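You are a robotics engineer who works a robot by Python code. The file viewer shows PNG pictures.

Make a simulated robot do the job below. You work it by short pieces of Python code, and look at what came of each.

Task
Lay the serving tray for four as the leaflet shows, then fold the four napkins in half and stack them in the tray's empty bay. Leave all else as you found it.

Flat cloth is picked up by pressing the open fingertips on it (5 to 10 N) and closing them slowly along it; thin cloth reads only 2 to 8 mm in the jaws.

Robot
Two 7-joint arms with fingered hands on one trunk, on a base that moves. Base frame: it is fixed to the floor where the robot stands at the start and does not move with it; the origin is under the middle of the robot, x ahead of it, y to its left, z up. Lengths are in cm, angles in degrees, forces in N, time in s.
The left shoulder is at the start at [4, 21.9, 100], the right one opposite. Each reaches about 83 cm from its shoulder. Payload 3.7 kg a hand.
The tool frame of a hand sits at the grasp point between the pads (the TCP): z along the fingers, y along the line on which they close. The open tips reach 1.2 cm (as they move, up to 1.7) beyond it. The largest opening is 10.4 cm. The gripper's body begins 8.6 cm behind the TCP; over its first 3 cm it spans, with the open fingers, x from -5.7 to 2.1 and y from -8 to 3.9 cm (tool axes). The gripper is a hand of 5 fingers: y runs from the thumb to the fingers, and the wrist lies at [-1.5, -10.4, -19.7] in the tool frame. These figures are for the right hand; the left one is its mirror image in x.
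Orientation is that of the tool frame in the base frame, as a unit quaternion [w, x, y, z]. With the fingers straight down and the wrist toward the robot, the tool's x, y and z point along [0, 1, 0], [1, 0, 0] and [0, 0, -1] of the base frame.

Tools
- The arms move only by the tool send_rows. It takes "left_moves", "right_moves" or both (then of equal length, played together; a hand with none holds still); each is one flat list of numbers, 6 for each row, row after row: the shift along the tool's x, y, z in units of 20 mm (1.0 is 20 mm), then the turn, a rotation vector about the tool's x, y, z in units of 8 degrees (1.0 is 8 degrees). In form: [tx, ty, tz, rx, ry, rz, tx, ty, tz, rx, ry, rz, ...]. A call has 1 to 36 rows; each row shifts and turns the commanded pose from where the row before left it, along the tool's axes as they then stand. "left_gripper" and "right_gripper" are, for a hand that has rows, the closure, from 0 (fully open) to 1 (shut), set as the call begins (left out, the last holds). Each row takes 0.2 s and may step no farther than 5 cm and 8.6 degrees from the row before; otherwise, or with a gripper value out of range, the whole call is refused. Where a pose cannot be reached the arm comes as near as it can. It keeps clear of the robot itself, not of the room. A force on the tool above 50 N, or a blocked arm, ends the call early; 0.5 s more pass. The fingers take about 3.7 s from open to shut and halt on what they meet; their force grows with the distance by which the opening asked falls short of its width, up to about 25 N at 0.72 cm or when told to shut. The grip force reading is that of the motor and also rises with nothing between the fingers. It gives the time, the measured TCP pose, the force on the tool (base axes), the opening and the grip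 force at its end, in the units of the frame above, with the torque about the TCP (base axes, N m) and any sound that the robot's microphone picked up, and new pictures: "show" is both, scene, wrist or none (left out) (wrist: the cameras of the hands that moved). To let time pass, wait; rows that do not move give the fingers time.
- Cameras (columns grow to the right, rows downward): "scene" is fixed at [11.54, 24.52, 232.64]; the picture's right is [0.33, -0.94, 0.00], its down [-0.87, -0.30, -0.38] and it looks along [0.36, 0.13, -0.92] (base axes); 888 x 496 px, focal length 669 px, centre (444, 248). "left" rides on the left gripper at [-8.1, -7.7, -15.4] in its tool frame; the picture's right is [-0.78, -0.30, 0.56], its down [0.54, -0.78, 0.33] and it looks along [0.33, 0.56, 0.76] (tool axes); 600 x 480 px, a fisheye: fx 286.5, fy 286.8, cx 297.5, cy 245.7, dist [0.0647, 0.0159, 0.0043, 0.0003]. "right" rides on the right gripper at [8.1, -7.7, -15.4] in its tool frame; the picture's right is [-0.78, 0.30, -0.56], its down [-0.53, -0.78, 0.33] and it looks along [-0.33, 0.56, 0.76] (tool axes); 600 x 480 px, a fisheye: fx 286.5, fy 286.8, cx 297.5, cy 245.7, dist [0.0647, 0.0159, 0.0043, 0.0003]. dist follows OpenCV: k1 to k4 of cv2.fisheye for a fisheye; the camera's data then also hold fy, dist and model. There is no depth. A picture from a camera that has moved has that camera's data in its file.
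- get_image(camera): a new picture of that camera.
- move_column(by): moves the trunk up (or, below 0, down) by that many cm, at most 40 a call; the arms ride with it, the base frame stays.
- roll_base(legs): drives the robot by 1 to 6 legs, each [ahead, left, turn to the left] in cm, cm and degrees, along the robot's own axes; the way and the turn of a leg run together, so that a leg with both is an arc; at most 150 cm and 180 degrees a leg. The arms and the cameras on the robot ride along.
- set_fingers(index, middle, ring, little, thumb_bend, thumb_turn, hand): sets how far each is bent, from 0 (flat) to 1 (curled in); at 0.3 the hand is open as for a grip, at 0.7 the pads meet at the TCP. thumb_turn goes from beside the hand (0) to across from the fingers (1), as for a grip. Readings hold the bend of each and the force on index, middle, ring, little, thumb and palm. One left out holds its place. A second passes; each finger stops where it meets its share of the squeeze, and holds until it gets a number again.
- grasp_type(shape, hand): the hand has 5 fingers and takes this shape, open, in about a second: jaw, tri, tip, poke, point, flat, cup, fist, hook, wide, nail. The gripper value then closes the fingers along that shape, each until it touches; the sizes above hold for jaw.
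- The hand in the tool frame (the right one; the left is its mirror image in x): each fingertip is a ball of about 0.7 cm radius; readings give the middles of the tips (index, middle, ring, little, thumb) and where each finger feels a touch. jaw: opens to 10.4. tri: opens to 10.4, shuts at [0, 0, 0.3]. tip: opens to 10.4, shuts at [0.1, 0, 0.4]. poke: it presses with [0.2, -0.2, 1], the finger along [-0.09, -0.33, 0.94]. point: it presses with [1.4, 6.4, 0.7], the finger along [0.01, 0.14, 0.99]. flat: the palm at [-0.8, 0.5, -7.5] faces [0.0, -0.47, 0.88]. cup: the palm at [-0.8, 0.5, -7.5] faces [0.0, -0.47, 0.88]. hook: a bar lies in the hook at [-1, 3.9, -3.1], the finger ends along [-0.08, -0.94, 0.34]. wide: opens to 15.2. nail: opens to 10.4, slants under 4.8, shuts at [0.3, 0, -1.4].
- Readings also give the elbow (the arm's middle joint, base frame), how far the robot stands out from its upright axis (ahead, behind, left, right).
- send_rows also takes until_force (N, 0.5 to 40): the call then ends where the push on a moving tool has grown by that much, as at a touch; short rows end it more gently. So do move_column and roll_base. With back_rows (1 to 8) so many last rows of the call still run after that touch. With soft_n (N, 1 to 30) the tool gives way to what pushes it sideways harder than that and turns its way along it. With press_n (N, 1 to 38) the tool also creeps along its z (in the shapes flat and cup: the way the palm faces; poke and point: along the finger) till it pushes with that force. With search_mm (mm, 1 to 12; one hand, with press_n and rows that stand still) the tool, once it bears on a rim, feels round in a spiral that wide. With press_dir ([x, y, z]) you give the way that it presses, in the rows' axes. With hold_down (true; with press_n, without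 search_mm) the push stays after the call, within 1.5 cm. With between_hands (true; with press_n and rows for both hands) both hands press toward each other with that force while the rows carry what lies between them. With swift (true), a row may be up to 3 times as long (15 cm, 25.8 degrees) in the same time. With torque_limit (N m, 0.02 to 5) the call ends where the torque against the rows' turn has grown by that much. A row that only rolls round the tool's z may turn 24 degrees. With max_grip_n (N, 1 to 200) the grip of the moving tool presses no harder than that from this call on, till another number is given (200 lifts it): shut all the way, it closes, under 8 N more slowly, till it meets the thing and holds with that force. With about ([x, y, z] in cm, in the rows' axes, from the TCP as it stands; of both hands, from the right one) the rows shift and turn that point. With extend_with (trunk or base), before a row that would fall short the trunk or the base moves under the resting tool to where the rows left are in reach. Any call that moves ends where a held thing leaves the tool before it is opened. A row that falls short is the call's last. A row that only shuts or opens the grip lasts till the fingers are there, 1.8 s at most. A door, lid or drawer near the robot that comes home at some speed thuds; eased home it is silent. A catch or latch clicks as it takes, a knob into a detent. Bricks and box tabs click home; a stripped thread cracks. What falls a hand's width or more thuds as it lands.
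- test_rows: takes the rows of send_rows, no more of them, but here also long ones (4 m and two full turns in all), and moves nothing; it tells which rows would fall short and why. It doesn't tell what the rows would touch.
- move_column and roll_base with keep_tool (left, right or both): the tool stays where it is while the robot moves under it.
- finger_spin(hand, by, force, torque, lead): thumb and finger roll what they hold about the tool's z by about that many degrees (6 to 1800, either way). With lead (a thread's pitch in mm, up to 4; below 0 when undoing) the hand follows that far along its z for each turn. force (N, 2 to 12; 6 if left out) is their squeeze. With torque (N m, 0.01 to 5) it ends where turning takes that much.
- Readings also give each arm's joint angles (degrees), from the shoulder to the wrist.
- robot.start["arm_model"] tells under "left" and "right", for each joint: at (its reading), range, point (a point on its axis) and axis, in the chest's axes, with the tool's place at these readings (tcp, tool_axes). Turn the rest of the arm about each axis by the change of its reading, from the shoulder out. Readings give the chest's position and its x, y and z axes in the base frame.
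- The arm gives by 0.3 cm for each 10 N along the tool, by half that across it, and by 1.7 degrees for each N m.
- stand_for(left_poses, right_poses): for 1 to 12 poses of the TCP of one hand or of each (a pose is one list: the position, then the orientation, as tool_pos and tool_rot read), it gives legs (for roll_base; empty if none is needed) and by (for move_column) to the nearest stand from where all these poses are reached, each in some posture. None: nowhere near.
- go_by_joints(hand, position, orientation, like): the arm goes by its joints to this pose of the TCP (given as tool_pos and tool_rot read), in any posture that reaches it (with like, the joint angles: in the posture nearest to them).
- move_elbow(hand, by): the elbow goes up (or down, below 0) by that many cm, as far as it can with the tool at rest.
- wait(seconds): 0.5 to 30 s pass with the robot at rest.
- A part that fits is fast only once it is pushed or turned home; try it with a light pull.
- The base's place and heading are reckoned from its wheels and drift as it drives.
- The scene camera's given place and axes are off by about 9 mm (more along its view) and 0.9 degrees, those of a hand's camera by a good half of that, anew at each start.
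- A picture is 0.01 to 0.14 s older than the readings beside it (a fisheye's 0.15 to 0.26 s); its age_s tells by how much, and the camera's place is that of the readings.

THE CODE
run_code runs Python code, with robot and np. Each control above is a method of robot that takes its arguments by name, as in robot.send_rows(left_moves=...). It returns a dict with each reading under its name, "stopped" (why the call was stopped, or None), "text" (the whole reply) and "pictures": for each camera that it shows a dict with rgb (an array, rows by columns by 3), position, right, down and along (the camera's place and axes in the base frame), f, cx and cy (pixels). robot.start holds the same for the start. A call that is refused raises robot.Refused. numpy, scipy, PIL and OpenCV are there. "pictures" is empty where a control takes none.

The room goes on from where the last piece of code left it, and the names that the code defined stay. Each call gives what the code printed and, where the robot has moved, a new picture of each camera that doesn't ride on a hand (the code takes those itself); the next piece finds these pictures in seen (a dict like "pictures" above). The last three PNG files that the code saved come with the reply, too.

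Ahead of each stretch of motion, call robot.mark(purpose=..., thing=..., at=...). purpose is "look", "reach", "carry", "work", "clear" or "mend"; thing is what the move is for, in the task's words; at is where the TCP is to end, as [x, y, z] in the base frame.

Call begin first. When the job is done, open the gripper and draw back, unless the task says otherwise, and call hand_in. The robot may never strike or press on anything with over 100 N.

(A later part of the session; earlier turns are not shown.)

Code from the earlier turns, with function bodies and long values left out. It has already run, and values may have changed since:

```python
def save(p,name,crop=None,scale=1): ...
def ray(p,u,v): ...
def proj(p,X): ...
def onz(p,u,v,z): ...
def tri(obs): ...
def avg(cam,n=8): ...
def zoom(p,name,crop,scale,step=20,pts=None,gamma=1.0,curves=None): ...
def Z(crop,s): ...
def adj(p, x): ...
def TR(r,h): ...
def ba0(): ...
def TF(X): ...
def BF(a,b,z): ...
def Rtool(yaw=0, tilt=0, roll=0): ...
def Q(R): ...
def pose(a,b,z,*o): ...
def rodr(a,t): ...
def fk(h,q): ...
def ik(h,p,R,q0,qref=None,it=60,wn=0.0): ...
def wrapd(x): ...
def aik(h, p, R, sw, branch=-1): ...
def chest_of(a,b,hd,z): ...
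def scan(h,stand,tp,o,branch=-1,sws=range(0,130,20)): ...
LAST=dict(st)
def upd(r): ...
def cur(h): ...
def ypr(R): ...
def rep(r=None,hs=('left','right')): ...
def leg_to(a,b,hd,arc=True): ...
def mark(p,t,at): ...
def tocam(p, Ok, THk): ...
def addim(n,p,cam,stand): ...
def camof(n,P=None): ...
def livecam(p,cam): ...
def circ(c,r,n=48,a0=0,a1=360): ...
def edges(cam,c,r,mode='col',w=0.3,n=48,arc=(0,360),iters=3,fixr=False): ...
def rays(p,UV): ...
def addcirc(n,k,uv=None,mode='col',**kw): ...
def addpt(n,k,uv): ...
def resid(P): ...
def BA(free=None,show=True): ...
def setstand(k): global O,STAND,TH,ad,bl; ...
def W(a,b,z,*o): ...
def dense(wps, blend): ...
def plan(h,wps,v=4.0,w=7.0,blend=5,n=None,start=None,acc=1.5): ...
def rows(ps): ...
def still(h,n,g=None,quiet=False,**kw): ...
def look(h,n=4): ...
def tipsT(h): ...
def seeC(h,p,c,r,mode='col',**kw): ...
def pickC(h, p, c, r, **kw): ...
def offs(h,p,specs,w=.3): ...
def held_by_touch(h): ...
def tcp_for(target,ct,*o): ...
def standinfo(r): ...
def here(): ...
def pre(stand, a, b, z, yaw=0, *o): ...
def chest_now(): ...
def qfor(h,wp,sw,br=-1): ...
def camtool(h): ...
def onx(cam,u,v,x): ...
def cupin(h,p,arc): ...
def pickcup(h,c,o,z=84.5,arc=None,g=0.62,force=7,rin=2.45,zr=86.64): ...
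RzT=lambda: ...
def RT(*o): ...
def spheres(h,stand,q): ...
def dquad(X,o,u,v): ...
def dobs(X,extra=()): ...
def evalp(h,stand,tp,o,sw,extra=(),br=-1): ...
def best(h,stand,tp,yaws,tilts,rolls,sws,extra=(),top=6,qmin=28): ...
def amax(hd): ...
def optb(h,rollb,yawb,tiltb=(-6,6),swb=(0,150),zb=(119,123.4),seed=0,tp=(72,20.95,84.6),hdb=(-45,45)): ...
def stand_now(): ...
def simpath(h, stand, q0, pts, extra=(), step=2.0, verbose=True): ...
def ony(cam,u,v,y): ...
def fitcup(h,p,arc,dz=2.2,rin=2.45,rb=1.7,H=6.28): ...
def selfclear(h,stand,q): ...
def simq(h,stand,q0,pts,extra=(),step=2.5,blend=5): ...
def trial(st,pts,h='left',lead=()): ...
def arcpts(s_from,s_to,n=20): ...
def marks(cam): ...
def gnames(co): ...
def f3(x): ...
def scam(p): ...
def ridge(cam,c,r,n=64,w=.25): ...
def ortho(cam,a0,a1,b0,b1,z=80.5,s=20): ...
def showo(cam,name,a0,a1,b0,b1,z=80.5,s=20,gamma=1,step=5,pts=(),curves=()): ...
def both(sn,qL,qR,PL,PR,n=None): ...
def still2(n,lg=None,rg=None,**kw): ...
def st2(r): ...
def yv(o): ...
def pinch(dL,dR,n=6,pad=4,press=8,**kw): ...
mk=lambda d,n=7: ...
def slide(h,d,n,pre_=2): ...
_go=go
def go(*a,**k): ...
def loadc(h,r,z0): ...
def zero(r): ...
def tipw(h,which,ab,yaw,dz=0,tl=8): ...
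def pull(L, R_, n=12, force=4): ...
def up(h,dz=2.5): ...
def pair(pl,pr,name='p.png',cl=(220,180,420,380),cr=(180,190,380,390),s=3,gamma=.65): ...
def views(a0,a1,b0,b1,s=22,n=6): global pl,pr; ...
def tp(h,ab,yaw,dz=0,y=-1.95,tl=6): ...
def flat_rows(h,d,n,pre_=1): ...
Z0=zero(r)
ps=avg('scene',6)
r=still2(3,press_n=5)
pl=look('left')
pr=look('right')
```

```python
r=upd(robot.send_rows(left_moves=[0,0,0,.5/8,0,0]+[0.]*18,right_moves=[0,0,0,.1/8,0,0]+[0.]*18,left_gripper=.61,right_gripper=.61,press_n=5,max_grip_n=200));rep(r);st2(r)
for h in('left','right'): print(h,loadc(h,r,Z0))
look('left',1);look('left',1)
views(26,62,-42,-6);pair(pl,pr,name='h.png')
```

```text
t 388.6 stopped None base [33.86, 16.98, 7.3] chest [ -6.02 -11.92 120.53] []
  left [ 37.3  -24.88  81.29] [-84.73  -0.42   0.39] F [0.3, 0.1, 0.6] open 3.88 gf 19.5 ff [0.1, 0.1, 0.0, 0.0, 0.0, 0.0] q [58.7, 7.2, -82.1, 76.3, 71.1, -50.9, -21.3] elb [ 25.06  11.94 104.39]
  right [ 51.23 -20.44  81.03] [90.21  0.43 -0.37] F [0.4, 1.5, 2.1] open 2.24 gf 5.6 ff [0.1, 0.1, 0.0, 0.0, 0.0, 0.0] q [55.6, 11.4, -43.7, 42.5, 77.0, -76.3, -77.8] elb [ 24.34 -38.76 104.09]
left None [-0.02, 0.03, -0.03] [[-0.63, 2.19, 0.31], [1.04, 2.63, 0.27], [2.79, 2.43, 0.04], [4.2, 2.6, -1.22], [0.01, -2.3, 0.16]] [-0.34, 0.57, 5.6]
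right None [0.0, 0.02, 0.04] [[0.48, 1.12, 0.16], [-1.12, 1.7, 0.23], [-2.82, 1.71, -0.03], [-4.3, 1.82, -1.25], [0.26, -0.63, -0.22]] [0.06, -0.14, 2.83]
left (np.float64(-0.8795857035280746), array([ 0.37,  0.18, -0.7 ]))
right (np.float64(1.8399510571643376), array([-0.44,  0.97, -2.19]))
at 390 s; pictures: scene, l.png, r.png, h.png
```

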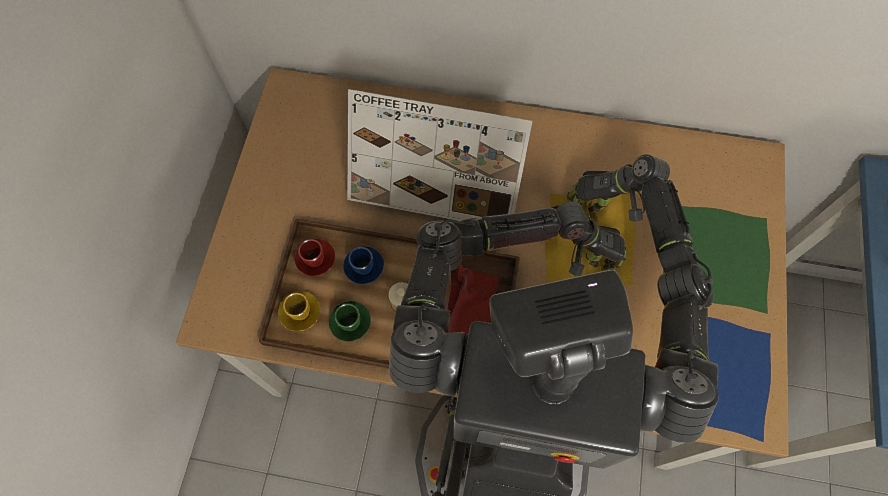

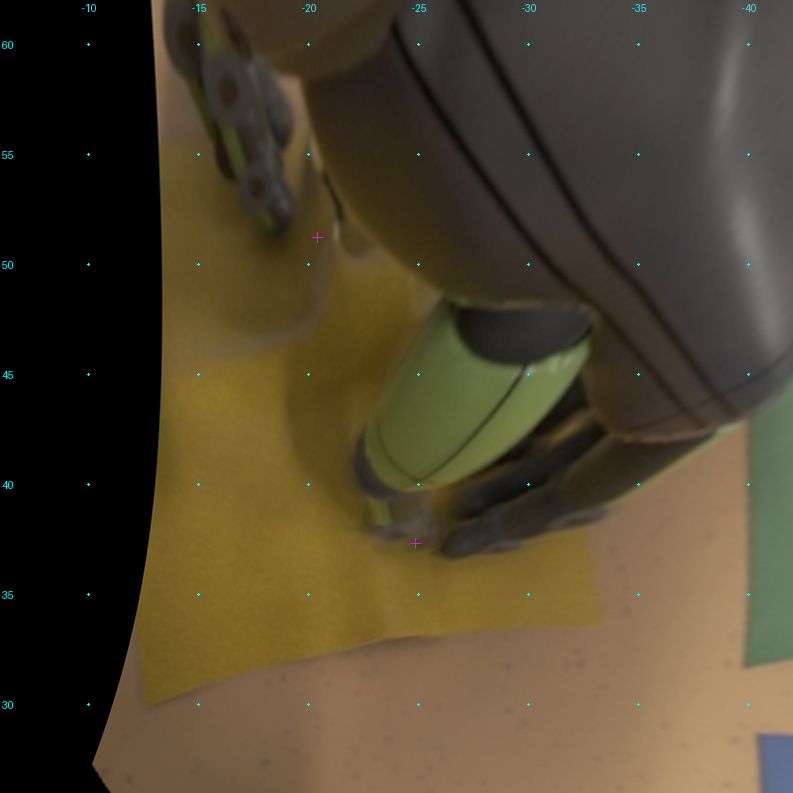

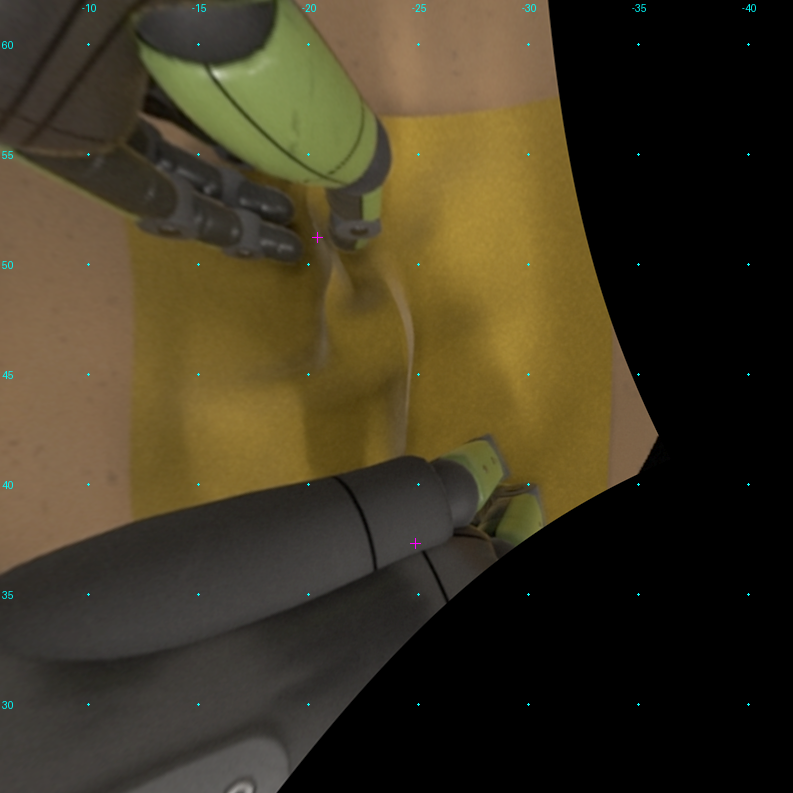

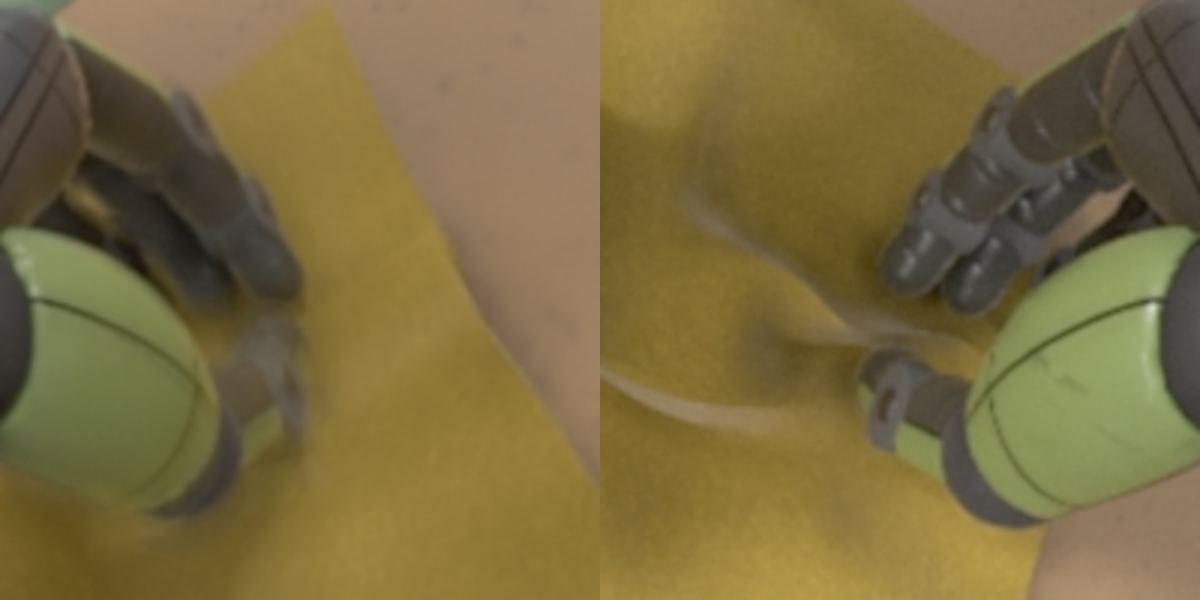

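```python
r=upd(robot.wait(seconds=.5));rep(r);st2(r)
views(26,62,-42,-6);pair(pl,pr,name='h.png',cl=(250,200,410,360),cr=(200,200,360,360),s=4)
```

```text
t 390.3 stopped None base [33.86, 16.98, 7.2] chest [ -6.04 -11.96 120.53] []
  left [ 37.24 -25.05  81.32] [-84.73  -0.08   0.35] F [0.2, -0.6, 3.6] open 1.61 gf 0.4 ff [0.1, 0.0, 0.0, 0.0, 2.0, 0.0] q [58.6, 7.3, -82.0, 76.3, 71.2, -50.7, -21.5] elb [ 25.05  11.94 104.28]
  right [ 51.25 -20.45  81.2 ] [90.21  0.44 -0.26] F [0.1, 1.5, 4.9] open 1.75 gf 0.6 ff [0.0, 0.0, 0.0, 0.0, 0.1, 0.0] q [55.7, 11.4, -43.7, 42.7, 77.1, -76.4, -77.7] elb [ 24.32 -38.88 104.11]
left [None, None, None, None, [-0.36, -1.65, 1.19]] [0.03, 0.03, -0.01] [[-0.56, 1.16, 0.27], [1.09, 1.41, 0.32], [2.86, 0.9, 0.02], [4.19, 1.05, -1.17], [0.0, -1.34, 0.16]] [0.16, -0.85, 3.22]
right None [-0.03, 0.1, 0.05] [[0.68, 1.2, 0.4], [-1.09, 1.63, 0.46], [-2.79, 0.91, 0.03], [-4.2, 1.18, -1.13], [0.04, -1.64, 0.25]] [-0.09, 1.81, 4.42]
at 390 s; pictures: scene, l.png, r.png, h.png
```

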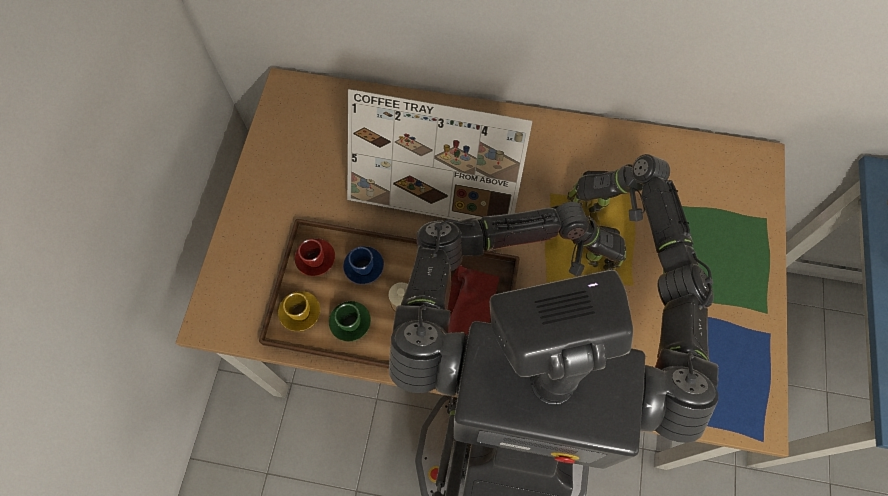

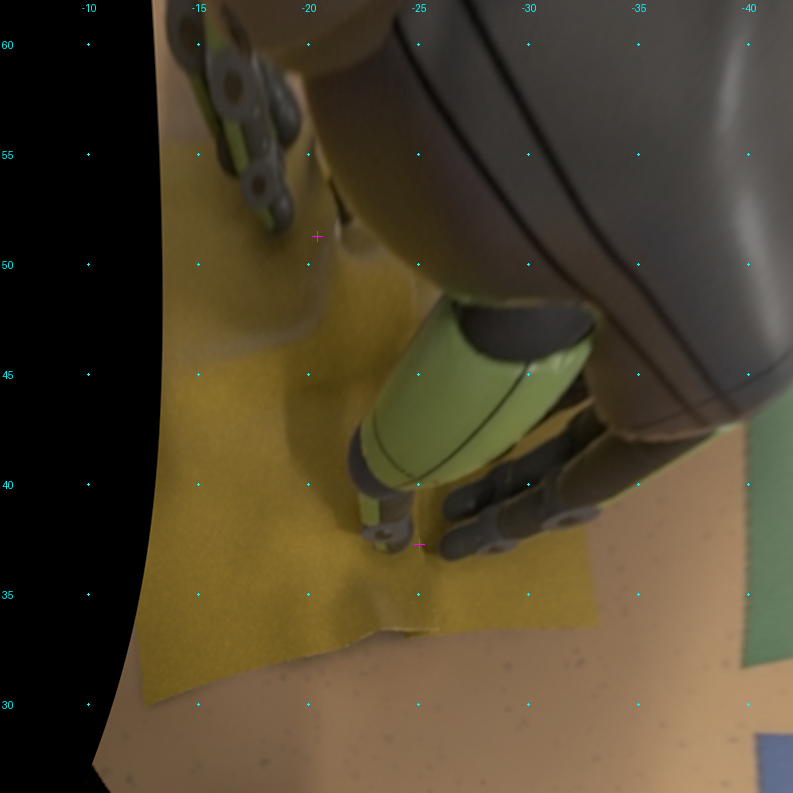

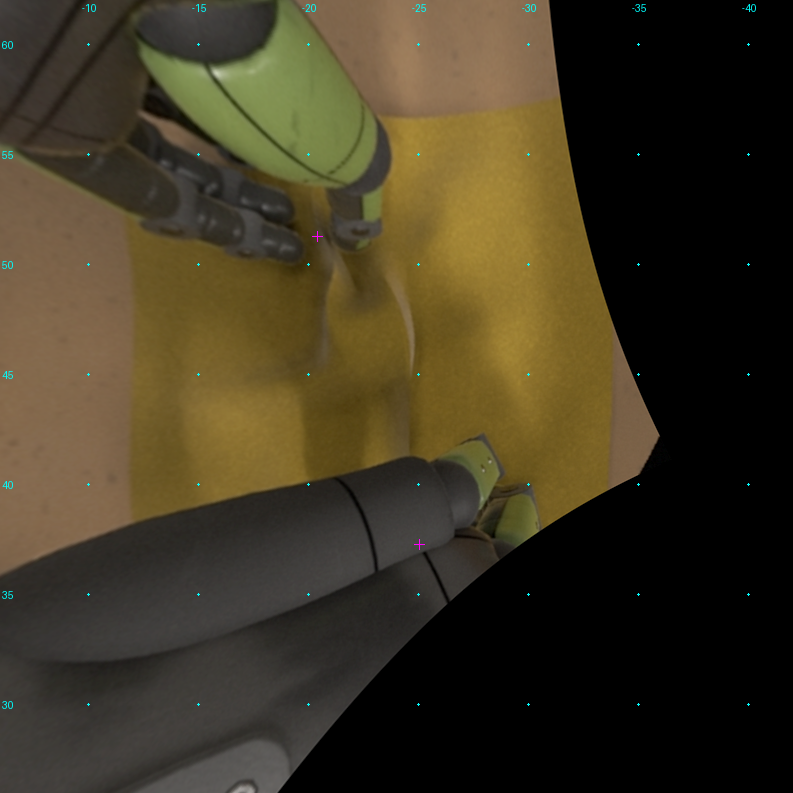

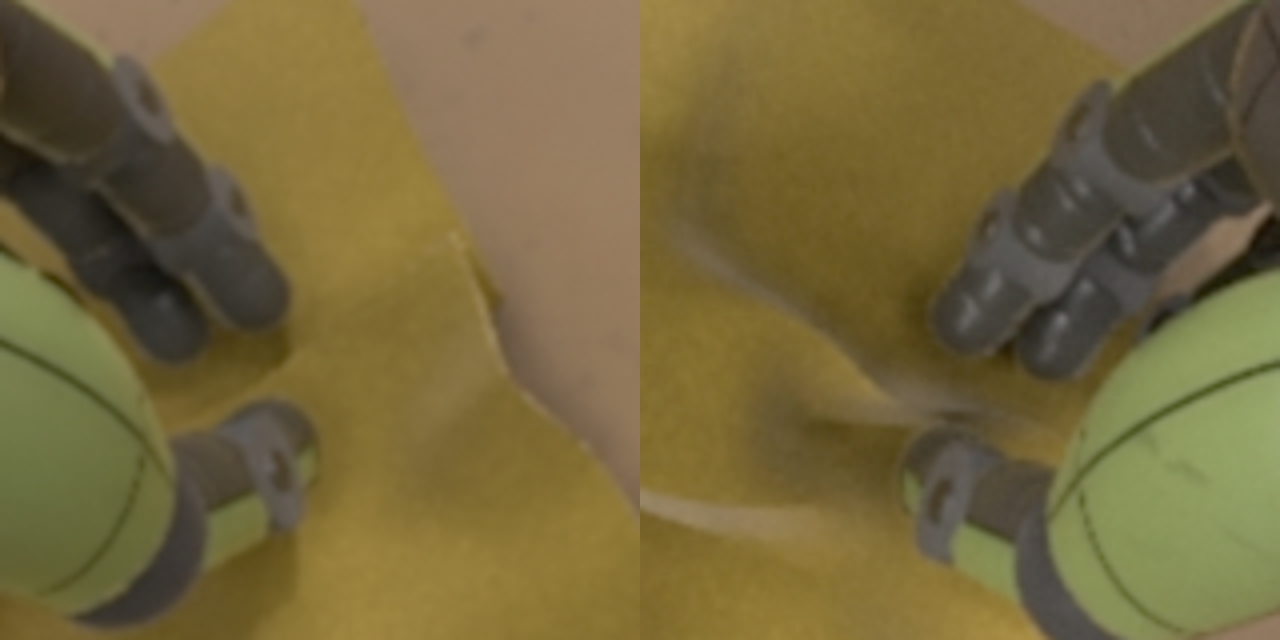

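```python
mark('mend','yellow napkin',(37.3,-25,81.3))
r=still2(4,lg=.64,rg=.64,press_n=3);st2(r)
r=upd(robot.wait(seconds=.6));rep(r);st2(r)
views(26,62,-42,-6);pair(pl,pr,name='h.png',cl=(250,200,410,360),cr=(200,200,360,360),s=4)
```

```text
t 392.2 stopped stopped in row 4 (right hand): the held thing left the tool; the commanded pose is now the measured one base [33.86, 16.98, 7.3] chest [ -5.94 -11.96 120.51] []
  left [ 37.25 -25.03  81.29] [-84.73  -0.09   0.24] F [0.2, -0.5, 0.7] open 2.73 gf 9.3 ff [0.1, 0.0, 0.0, 0.0, 0.1, 0.0] q [58.6, 7.3, -82.1, 76.5, 71.1, -50.7, -21.3] elb [ 25.05  11.94 104.28]
  right [ 51.28 -20.64  81.23] [89.98 -0.01 -0.23] F [0.1, 0.8, 0.5] open 3.81 gf 0.1 ff [0.0, 0.0, 0.0, 0.0, 0.0, 0.0] q [55.7, 11.6, -43.8, 43.1, 76.8, -76.6, -77.2] elb [ 24.32 -38.96 104.09]
left None [-0.03, 0.01, -0.01] [[-0.6, 1.65, 0.23], [1.12, 2.09, 0.33], [2.79, 1.91, 0.05], [4.27, 2.04, -1.24], [-0.07, -0.95, 0.0]] [-0.07, 0.12, 3.47]
right None [-0.05, 0.06, 0.04] [[0.59, 2.48, 0.4], [-1.13, 2.57, 0.41], [-2.76, 2.61, 0.09], [-4.28, 2.77, -1.22], [0.02, -2.72, 0.18]] [0.09, 1.2, 3.33]
t 392.8 stopped None base [33.86, 16.98, 7.3] chest [ -5.97 -11.95 120.52] []
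  left [ 37.24 -25.    81.32] [-84.73  -0.08   0.35] F [0.2, 0.2, 1.4] open 2.17 gf 1.6 ff [0.0, 0.1, 0.0, 0.0, 0.1, 0.0] q [58.6, 7.3, -82.1, 76.5, 71.1, -50.8, -21.3] elb [ 25.05  11.94 104.28]
  right [ 51.29 -20.6   81.29] [89.98  0.1  -0.24] F [-0.3, 1.3, 1.5] open 3.67 gf 0.1 ff [0.1, 0.0, 0.1, 0.0, 0.0, 0.0] q [55.7, 11.6, -43.8, 43.2, 76.8, -76.6, -77.2] elb [ 24.32 -38.96 104.09]
left None [-0.03, 0.04, -0.01] [[-0.56, 1.66, 0.32], [1.11, 1.86, 0.29], [2.74, 1.5, 0.03], [4.2, 1.5, -1.21], [-0.04, -1.43, 0.19]] [0.23, -0.39, 1.08]
right None [-0.08, 0.05, 0.02] [[0.59, 2.48, 0.4], [-1.13, 2.57, 0.41], [-2.76, 2.61, 0.09], [-4.28, 2.77, -1.22], [0.02, -2.72, 0.18]] [-0.14, 1.05, 1.01]
at 393 s; pictures: scene, l.png, r.png, h.png
```

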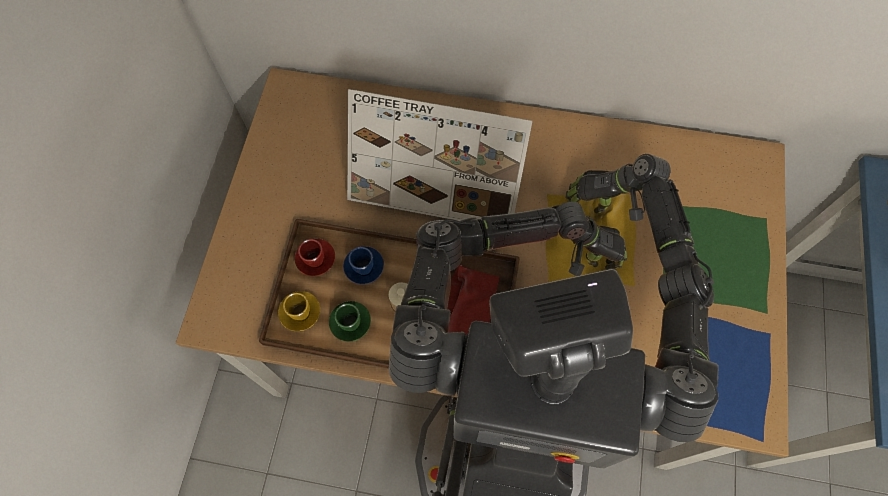

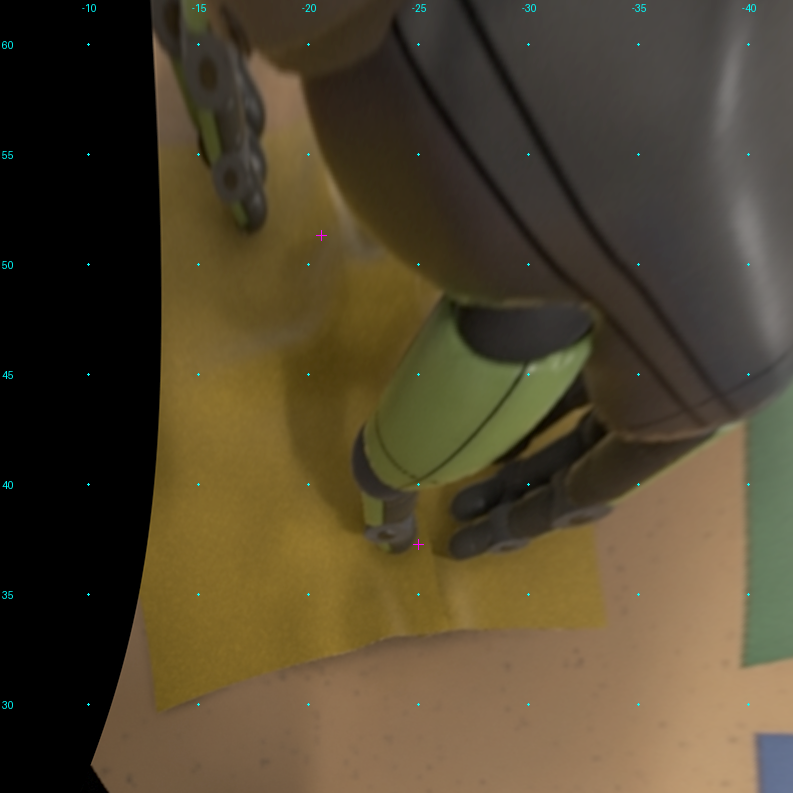

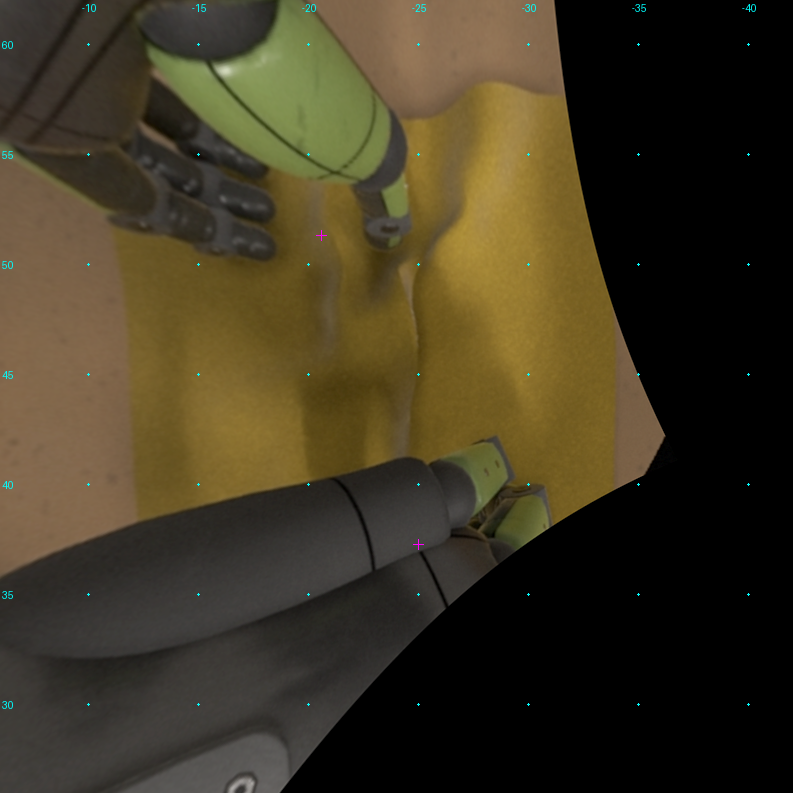

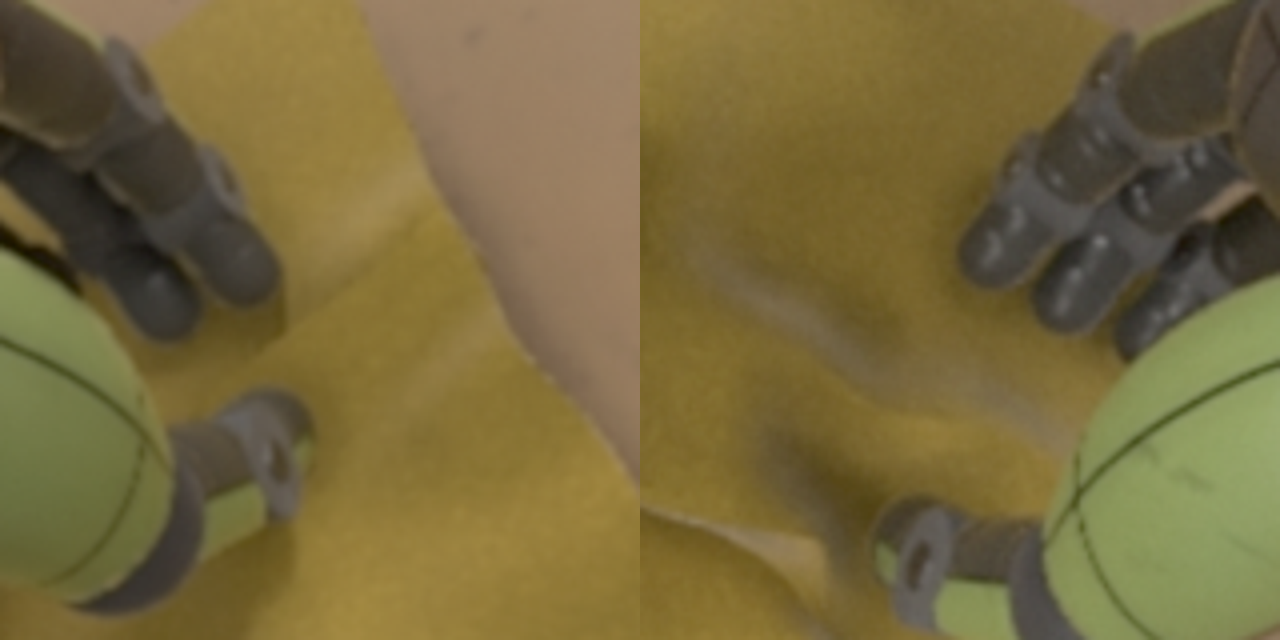

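```python
mark('mend','yellow napkin',(41,-15.2,83))
r=_go(left=[W(37.3,-25,84.2,-86,1,0),W(38,-19,84.5,-88,4,0),W(*tp('left',(41,-12.9),-88,2,-2.6))],right=[W(51.3,-20.7,84.2,90,1,0),W(50.5,-27,84.5,90,4,0),W(*tp('right',(47,-32.4),90,2,-2.6))],lg=.63,rg=.63,v=2.2,acc=.8,blend=2);st2(r)
Z0=zero(r)
views(26,62,-42,-6)
```

```text
t 395.2 stopped None base [33.86, 16.98, 7.2] chest [ -5.93 -12.   120.51] []
  left [ 41.17 -15.48  83.52] [-88.07   5.64   0.12] F [0.2, -0.2, -0.3] open 3.67 gf 0.0 ff [0.1, 0.1, 0.0, 0.1, 0.1, 0.0] q [57.0, 21.4, -73.3, 79.5, 87.1, -53.4, -43.6] elb [ 23.54  19.7  104.61]
  right [ 47.   -29.96  83.39] [90.12  6.2  -0.18] F [0.3, 0.6, -0.2] open 3.95 gf 0.0 ff [0.1, 0.0, 0.1, 0.1, 0.0, 0.0] q [45.9, 27.7, -35.2, 61.5, 84.9, -83.5, -78.6] elb [ 19.26 -47.61 101.9 ]
left None [0.02, 0.04, -0.02] [[-0.61, 2.54, 0.38], [1.12, 2.58, 0.41], [2.8, 2.61, 0.08], [4.22, 2.8, -1.17], [-0.02, -2.7, 0.24]] None
right None [-0.08, 0.04, 0.04] [[0.56, 2.58, 0.41], [-1.13, 2.57, 0.41], [-2.77, 2.66, 0.09], [-4.34, 2.93, -1.22], [0.02, -2.72, 0.18]] None
at 395 s; pictures: scene, l.png, r.png, h.png
```

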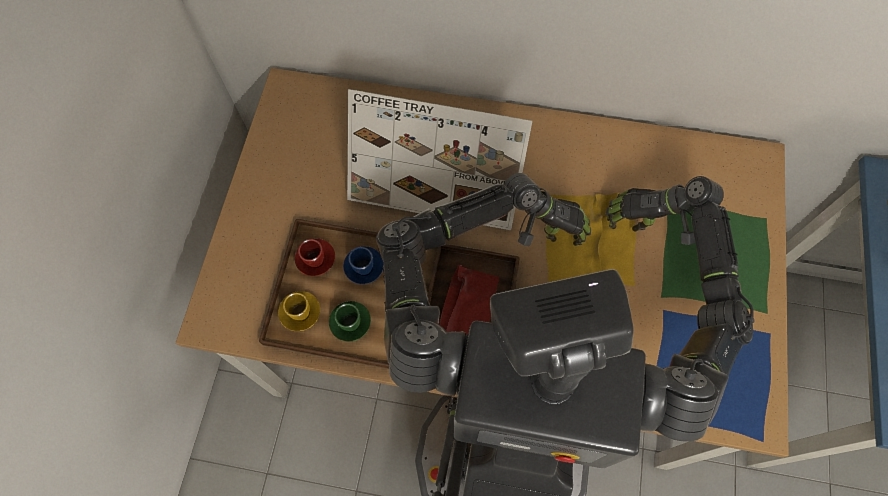

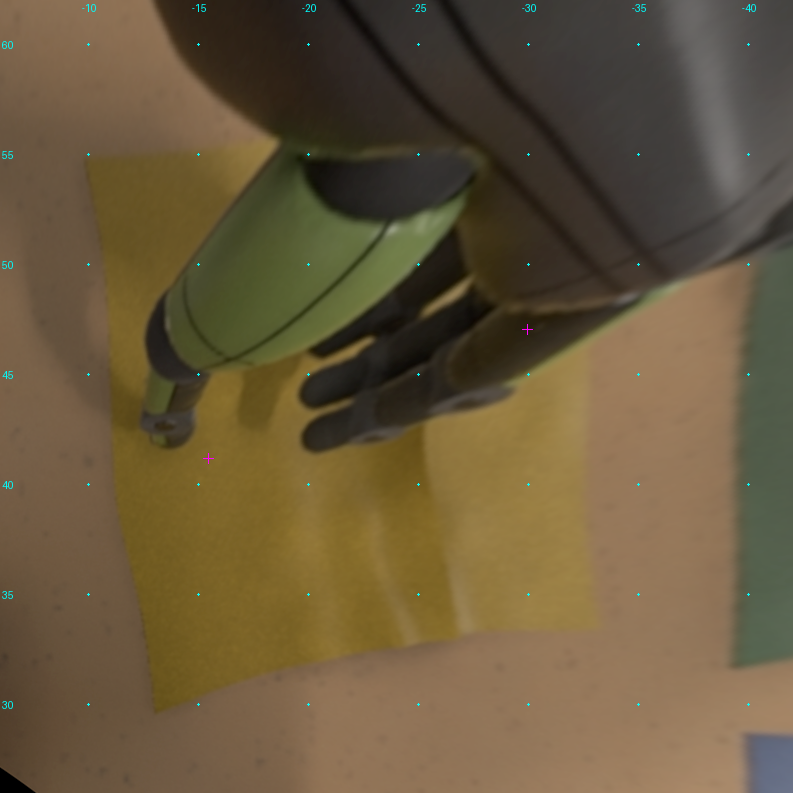

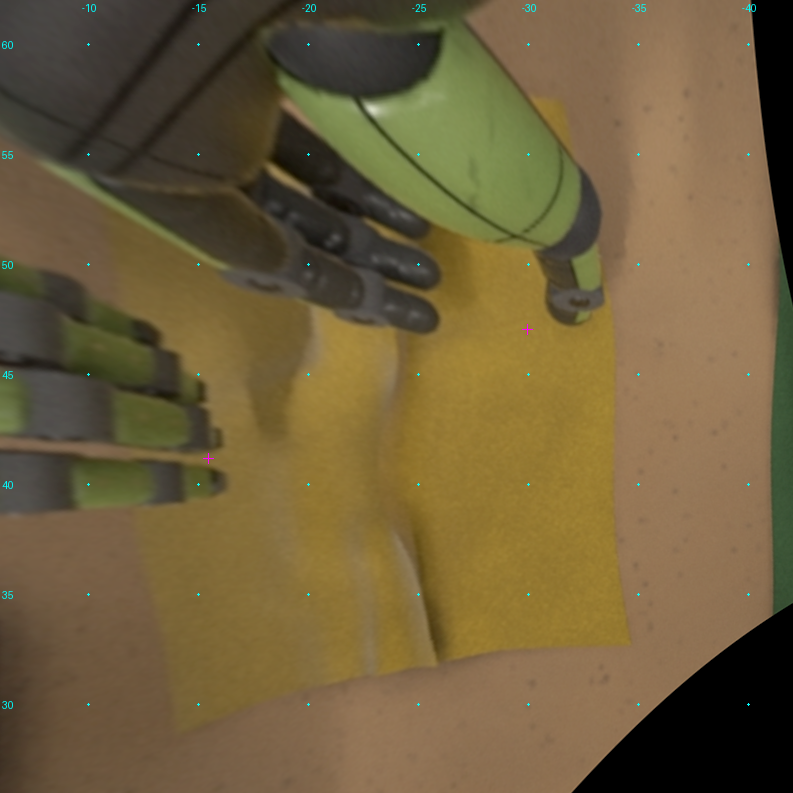

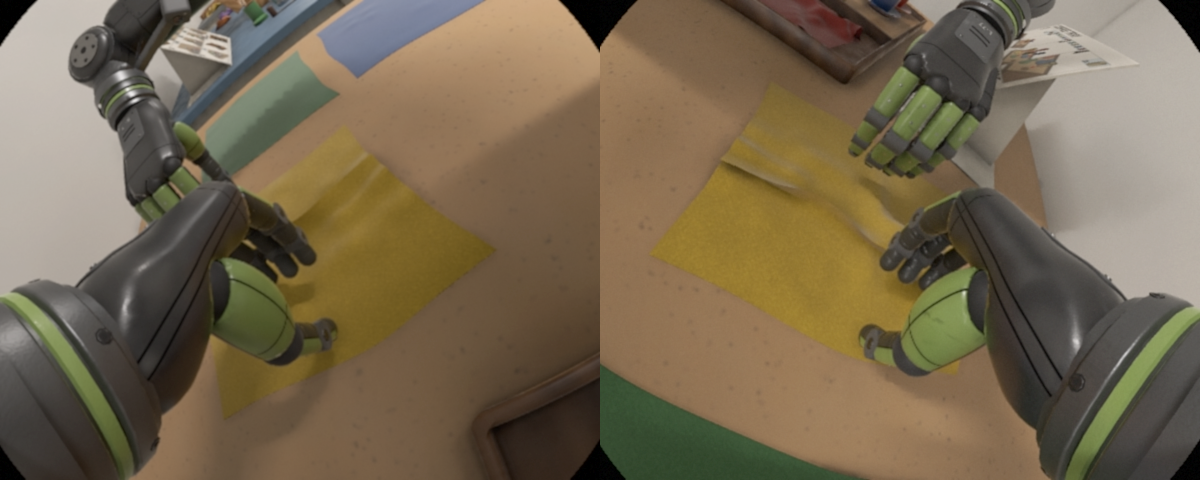

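```python
mark('mend','yellow napkin',(41,-13.6,81.6))
r=go(left=[W(*tp('left',(41,-12.9),-88,.1,-2.7))],right=[W(*tp('right',(47,-32.4),90,.1,-2.7))],n=3,quiet=True)
r=upd(robot.send_rows(left_moves=flat_rows('left',(-.2,1.6),6,2),right_moves=flat_rows('right',(.3,-2.6),6,2),press_n=4));rep(r)
views(26,62,-42,-6)
ps=avg('scene',6);showo(scam(ps),'h.png',26,62,-42,-6,z=80.5,s=22,gamma=.8)
```

```text
t 398.2 stopped None base [33.86, 16.98, 7.2] chest [ -6.09 -11.97 120.52] []
  left [ 40.86 -14.11  81.71] [-88.06   6.23   0.18] F [0.9, -4.0, 5.1] open 3.67 gf 0.1 ff [0.0, 0.0, 0.0, 0.1, 3.8, 0.1] q [54.4, 22.9, -72.5, 78.7, 88.0, -52.3, -47.5] elb [ 22.52  20.45 103.59]
  right [ 47.31 -32.06  81.49] [90.09  5.63  0.09] F [-0.7, 4.7, 6.0] open 3.95 gf 0.2 ff [0.1, 0.1, 0.0, 0.0, 0.1, 0.1] q [46.6, 27.3, -35.0, 55.0, 84.8, -83.8, -84.2] elb [ 19.59 -47.44 102.01]
at 399 s; pictures: scene, l.png, r.png, h.png
```

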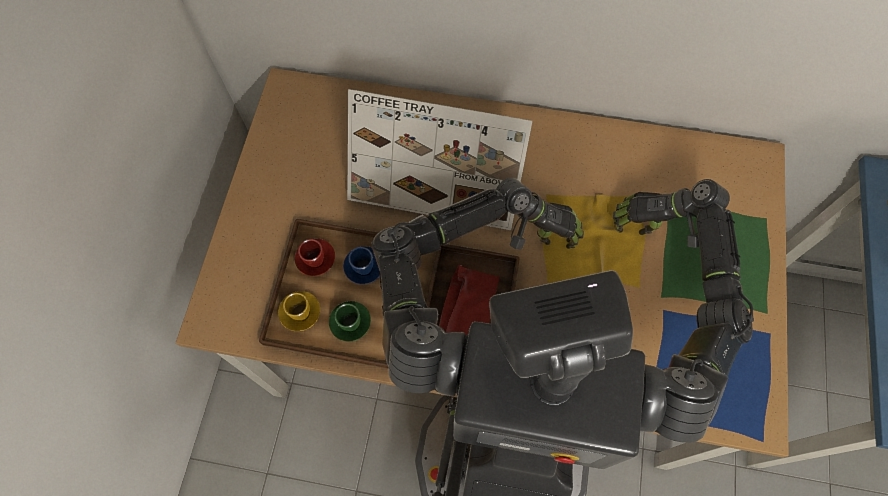

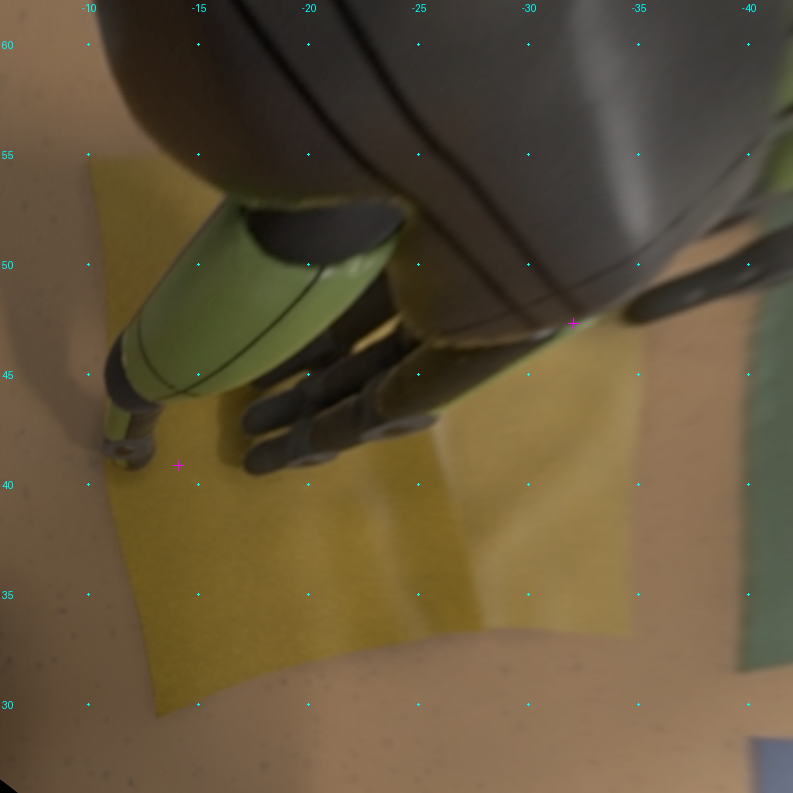

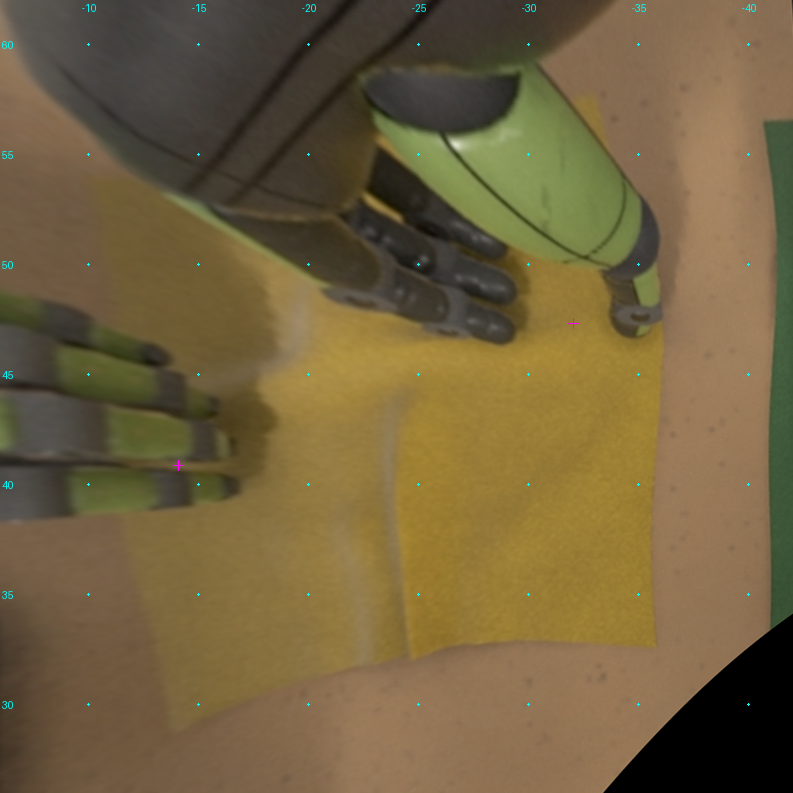

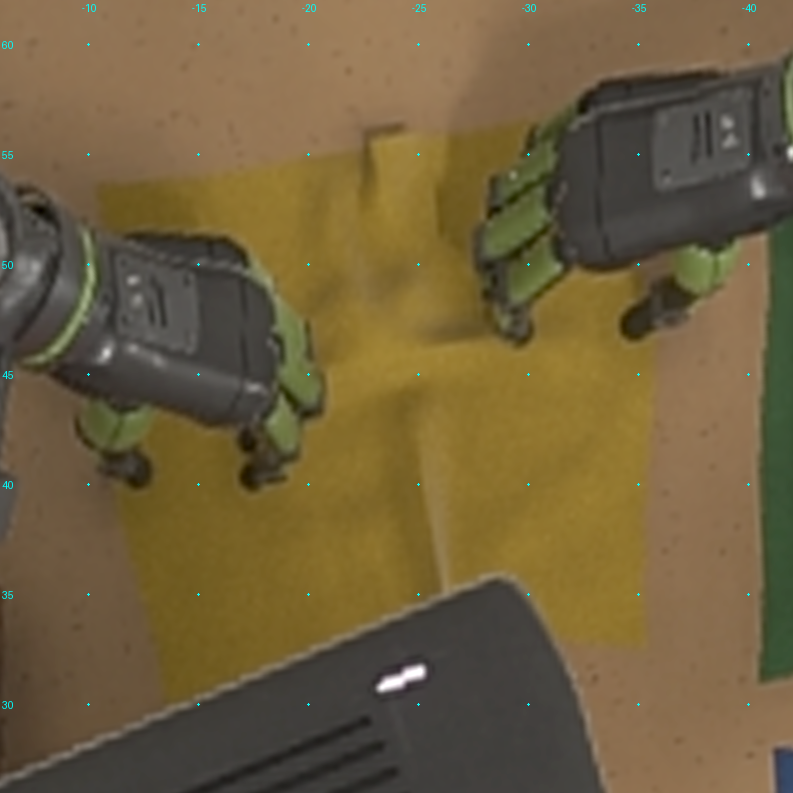

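```python
mark('mend','yellow napkin',(34.8,-34,81.5))
PR=[(47.3,-31.9,83.6,90,6,0),tp('right',(35.6,-34.3),90,2.2,-2.7),tp('right',(35.6,-34.3),90,.1,-2.7)]
both(stand_now(),LAST['left_joint angles'],LAST['right_joint angles'],[(40.86,-14.11,81.7,-88,6,0),(40.86,-14.1,81.71,-88,6,0)],[(47.3,-32,81.5,90,6,0)]+PR)
go(right=[W(*p) for p in PR],v=2.2,acc=.7,blend=1.5,dry=True)
```

```text
L q[54, 23, -73, 79, 88, -52, -47] marg 46 err 0.0 self 19.0 dq 0 
   R q[25, 42, -30, 92, 87, -78, -69] marg 31 err 0.0 self 20.3 dq 9 arms 5.6
10 every row is in reach
at 399 s; pictures: scene
```

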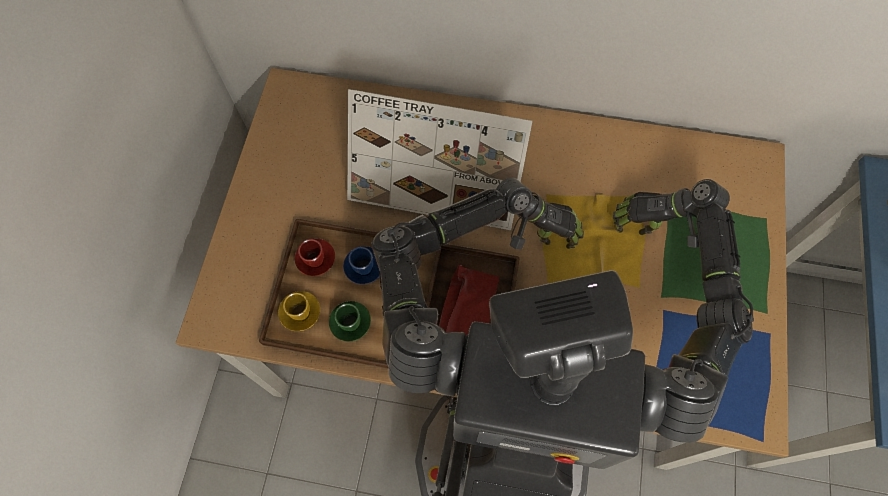

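```python
PR=[(47.3,-31.6,83.6,90,6,0),tp('right',(35.6,-33.9),90,2.2,-2.7),tp('right',(35.6,-33.9),90,.1,-2.7)]
r=go(right=[W(*p) for p in PR],v=2.2,acc=.7,blend=1.5,quiet=True)
r=upd(robot.send_rows(right_moves=flat_rows('right',(-.9,-2.4),6,2),press_n=4));rep(r)
views(26,62,-42,-6)
ps=avg('scene',6);showo(scam(ps),'h.png',26,62,-42,-6,z=80.5,s=22,gamma=.8)
```

```text
t 403.3 stopped None base [33.86, 16.98, 7.3] chest [ -6.14 -11.97 120.54] []
  left [ 40.88 -14.07  81.75] [-88.06   6.     0.2 ] F [0.0, -2.4, 6.7] open 3.88 gf 0.0 ff [0.0, 0.1, 0.1, 0.0, 4.1, 0.0] q [54.5, 22.8, -72.5, 78.6, 87.9, -52.5, -47.4] elb [ 22.61  20.42 103.69]
  right [ 34.76 -33.69  81.49] [89.76  6.43 -0.06] F [1.1, 4.5, 6.7] open 3.95 gf 0.0 ff [0.0, 0.0, 0.0, 0.1, 0.1, 0.0] q [22.3, 43.9, -27.5, 92.0, 89.0, -78.4, -72.0] elb [  8.1  -55.25  99.5 ]
at 403 s; pictures: scene, l.png, r.png, h.png
```

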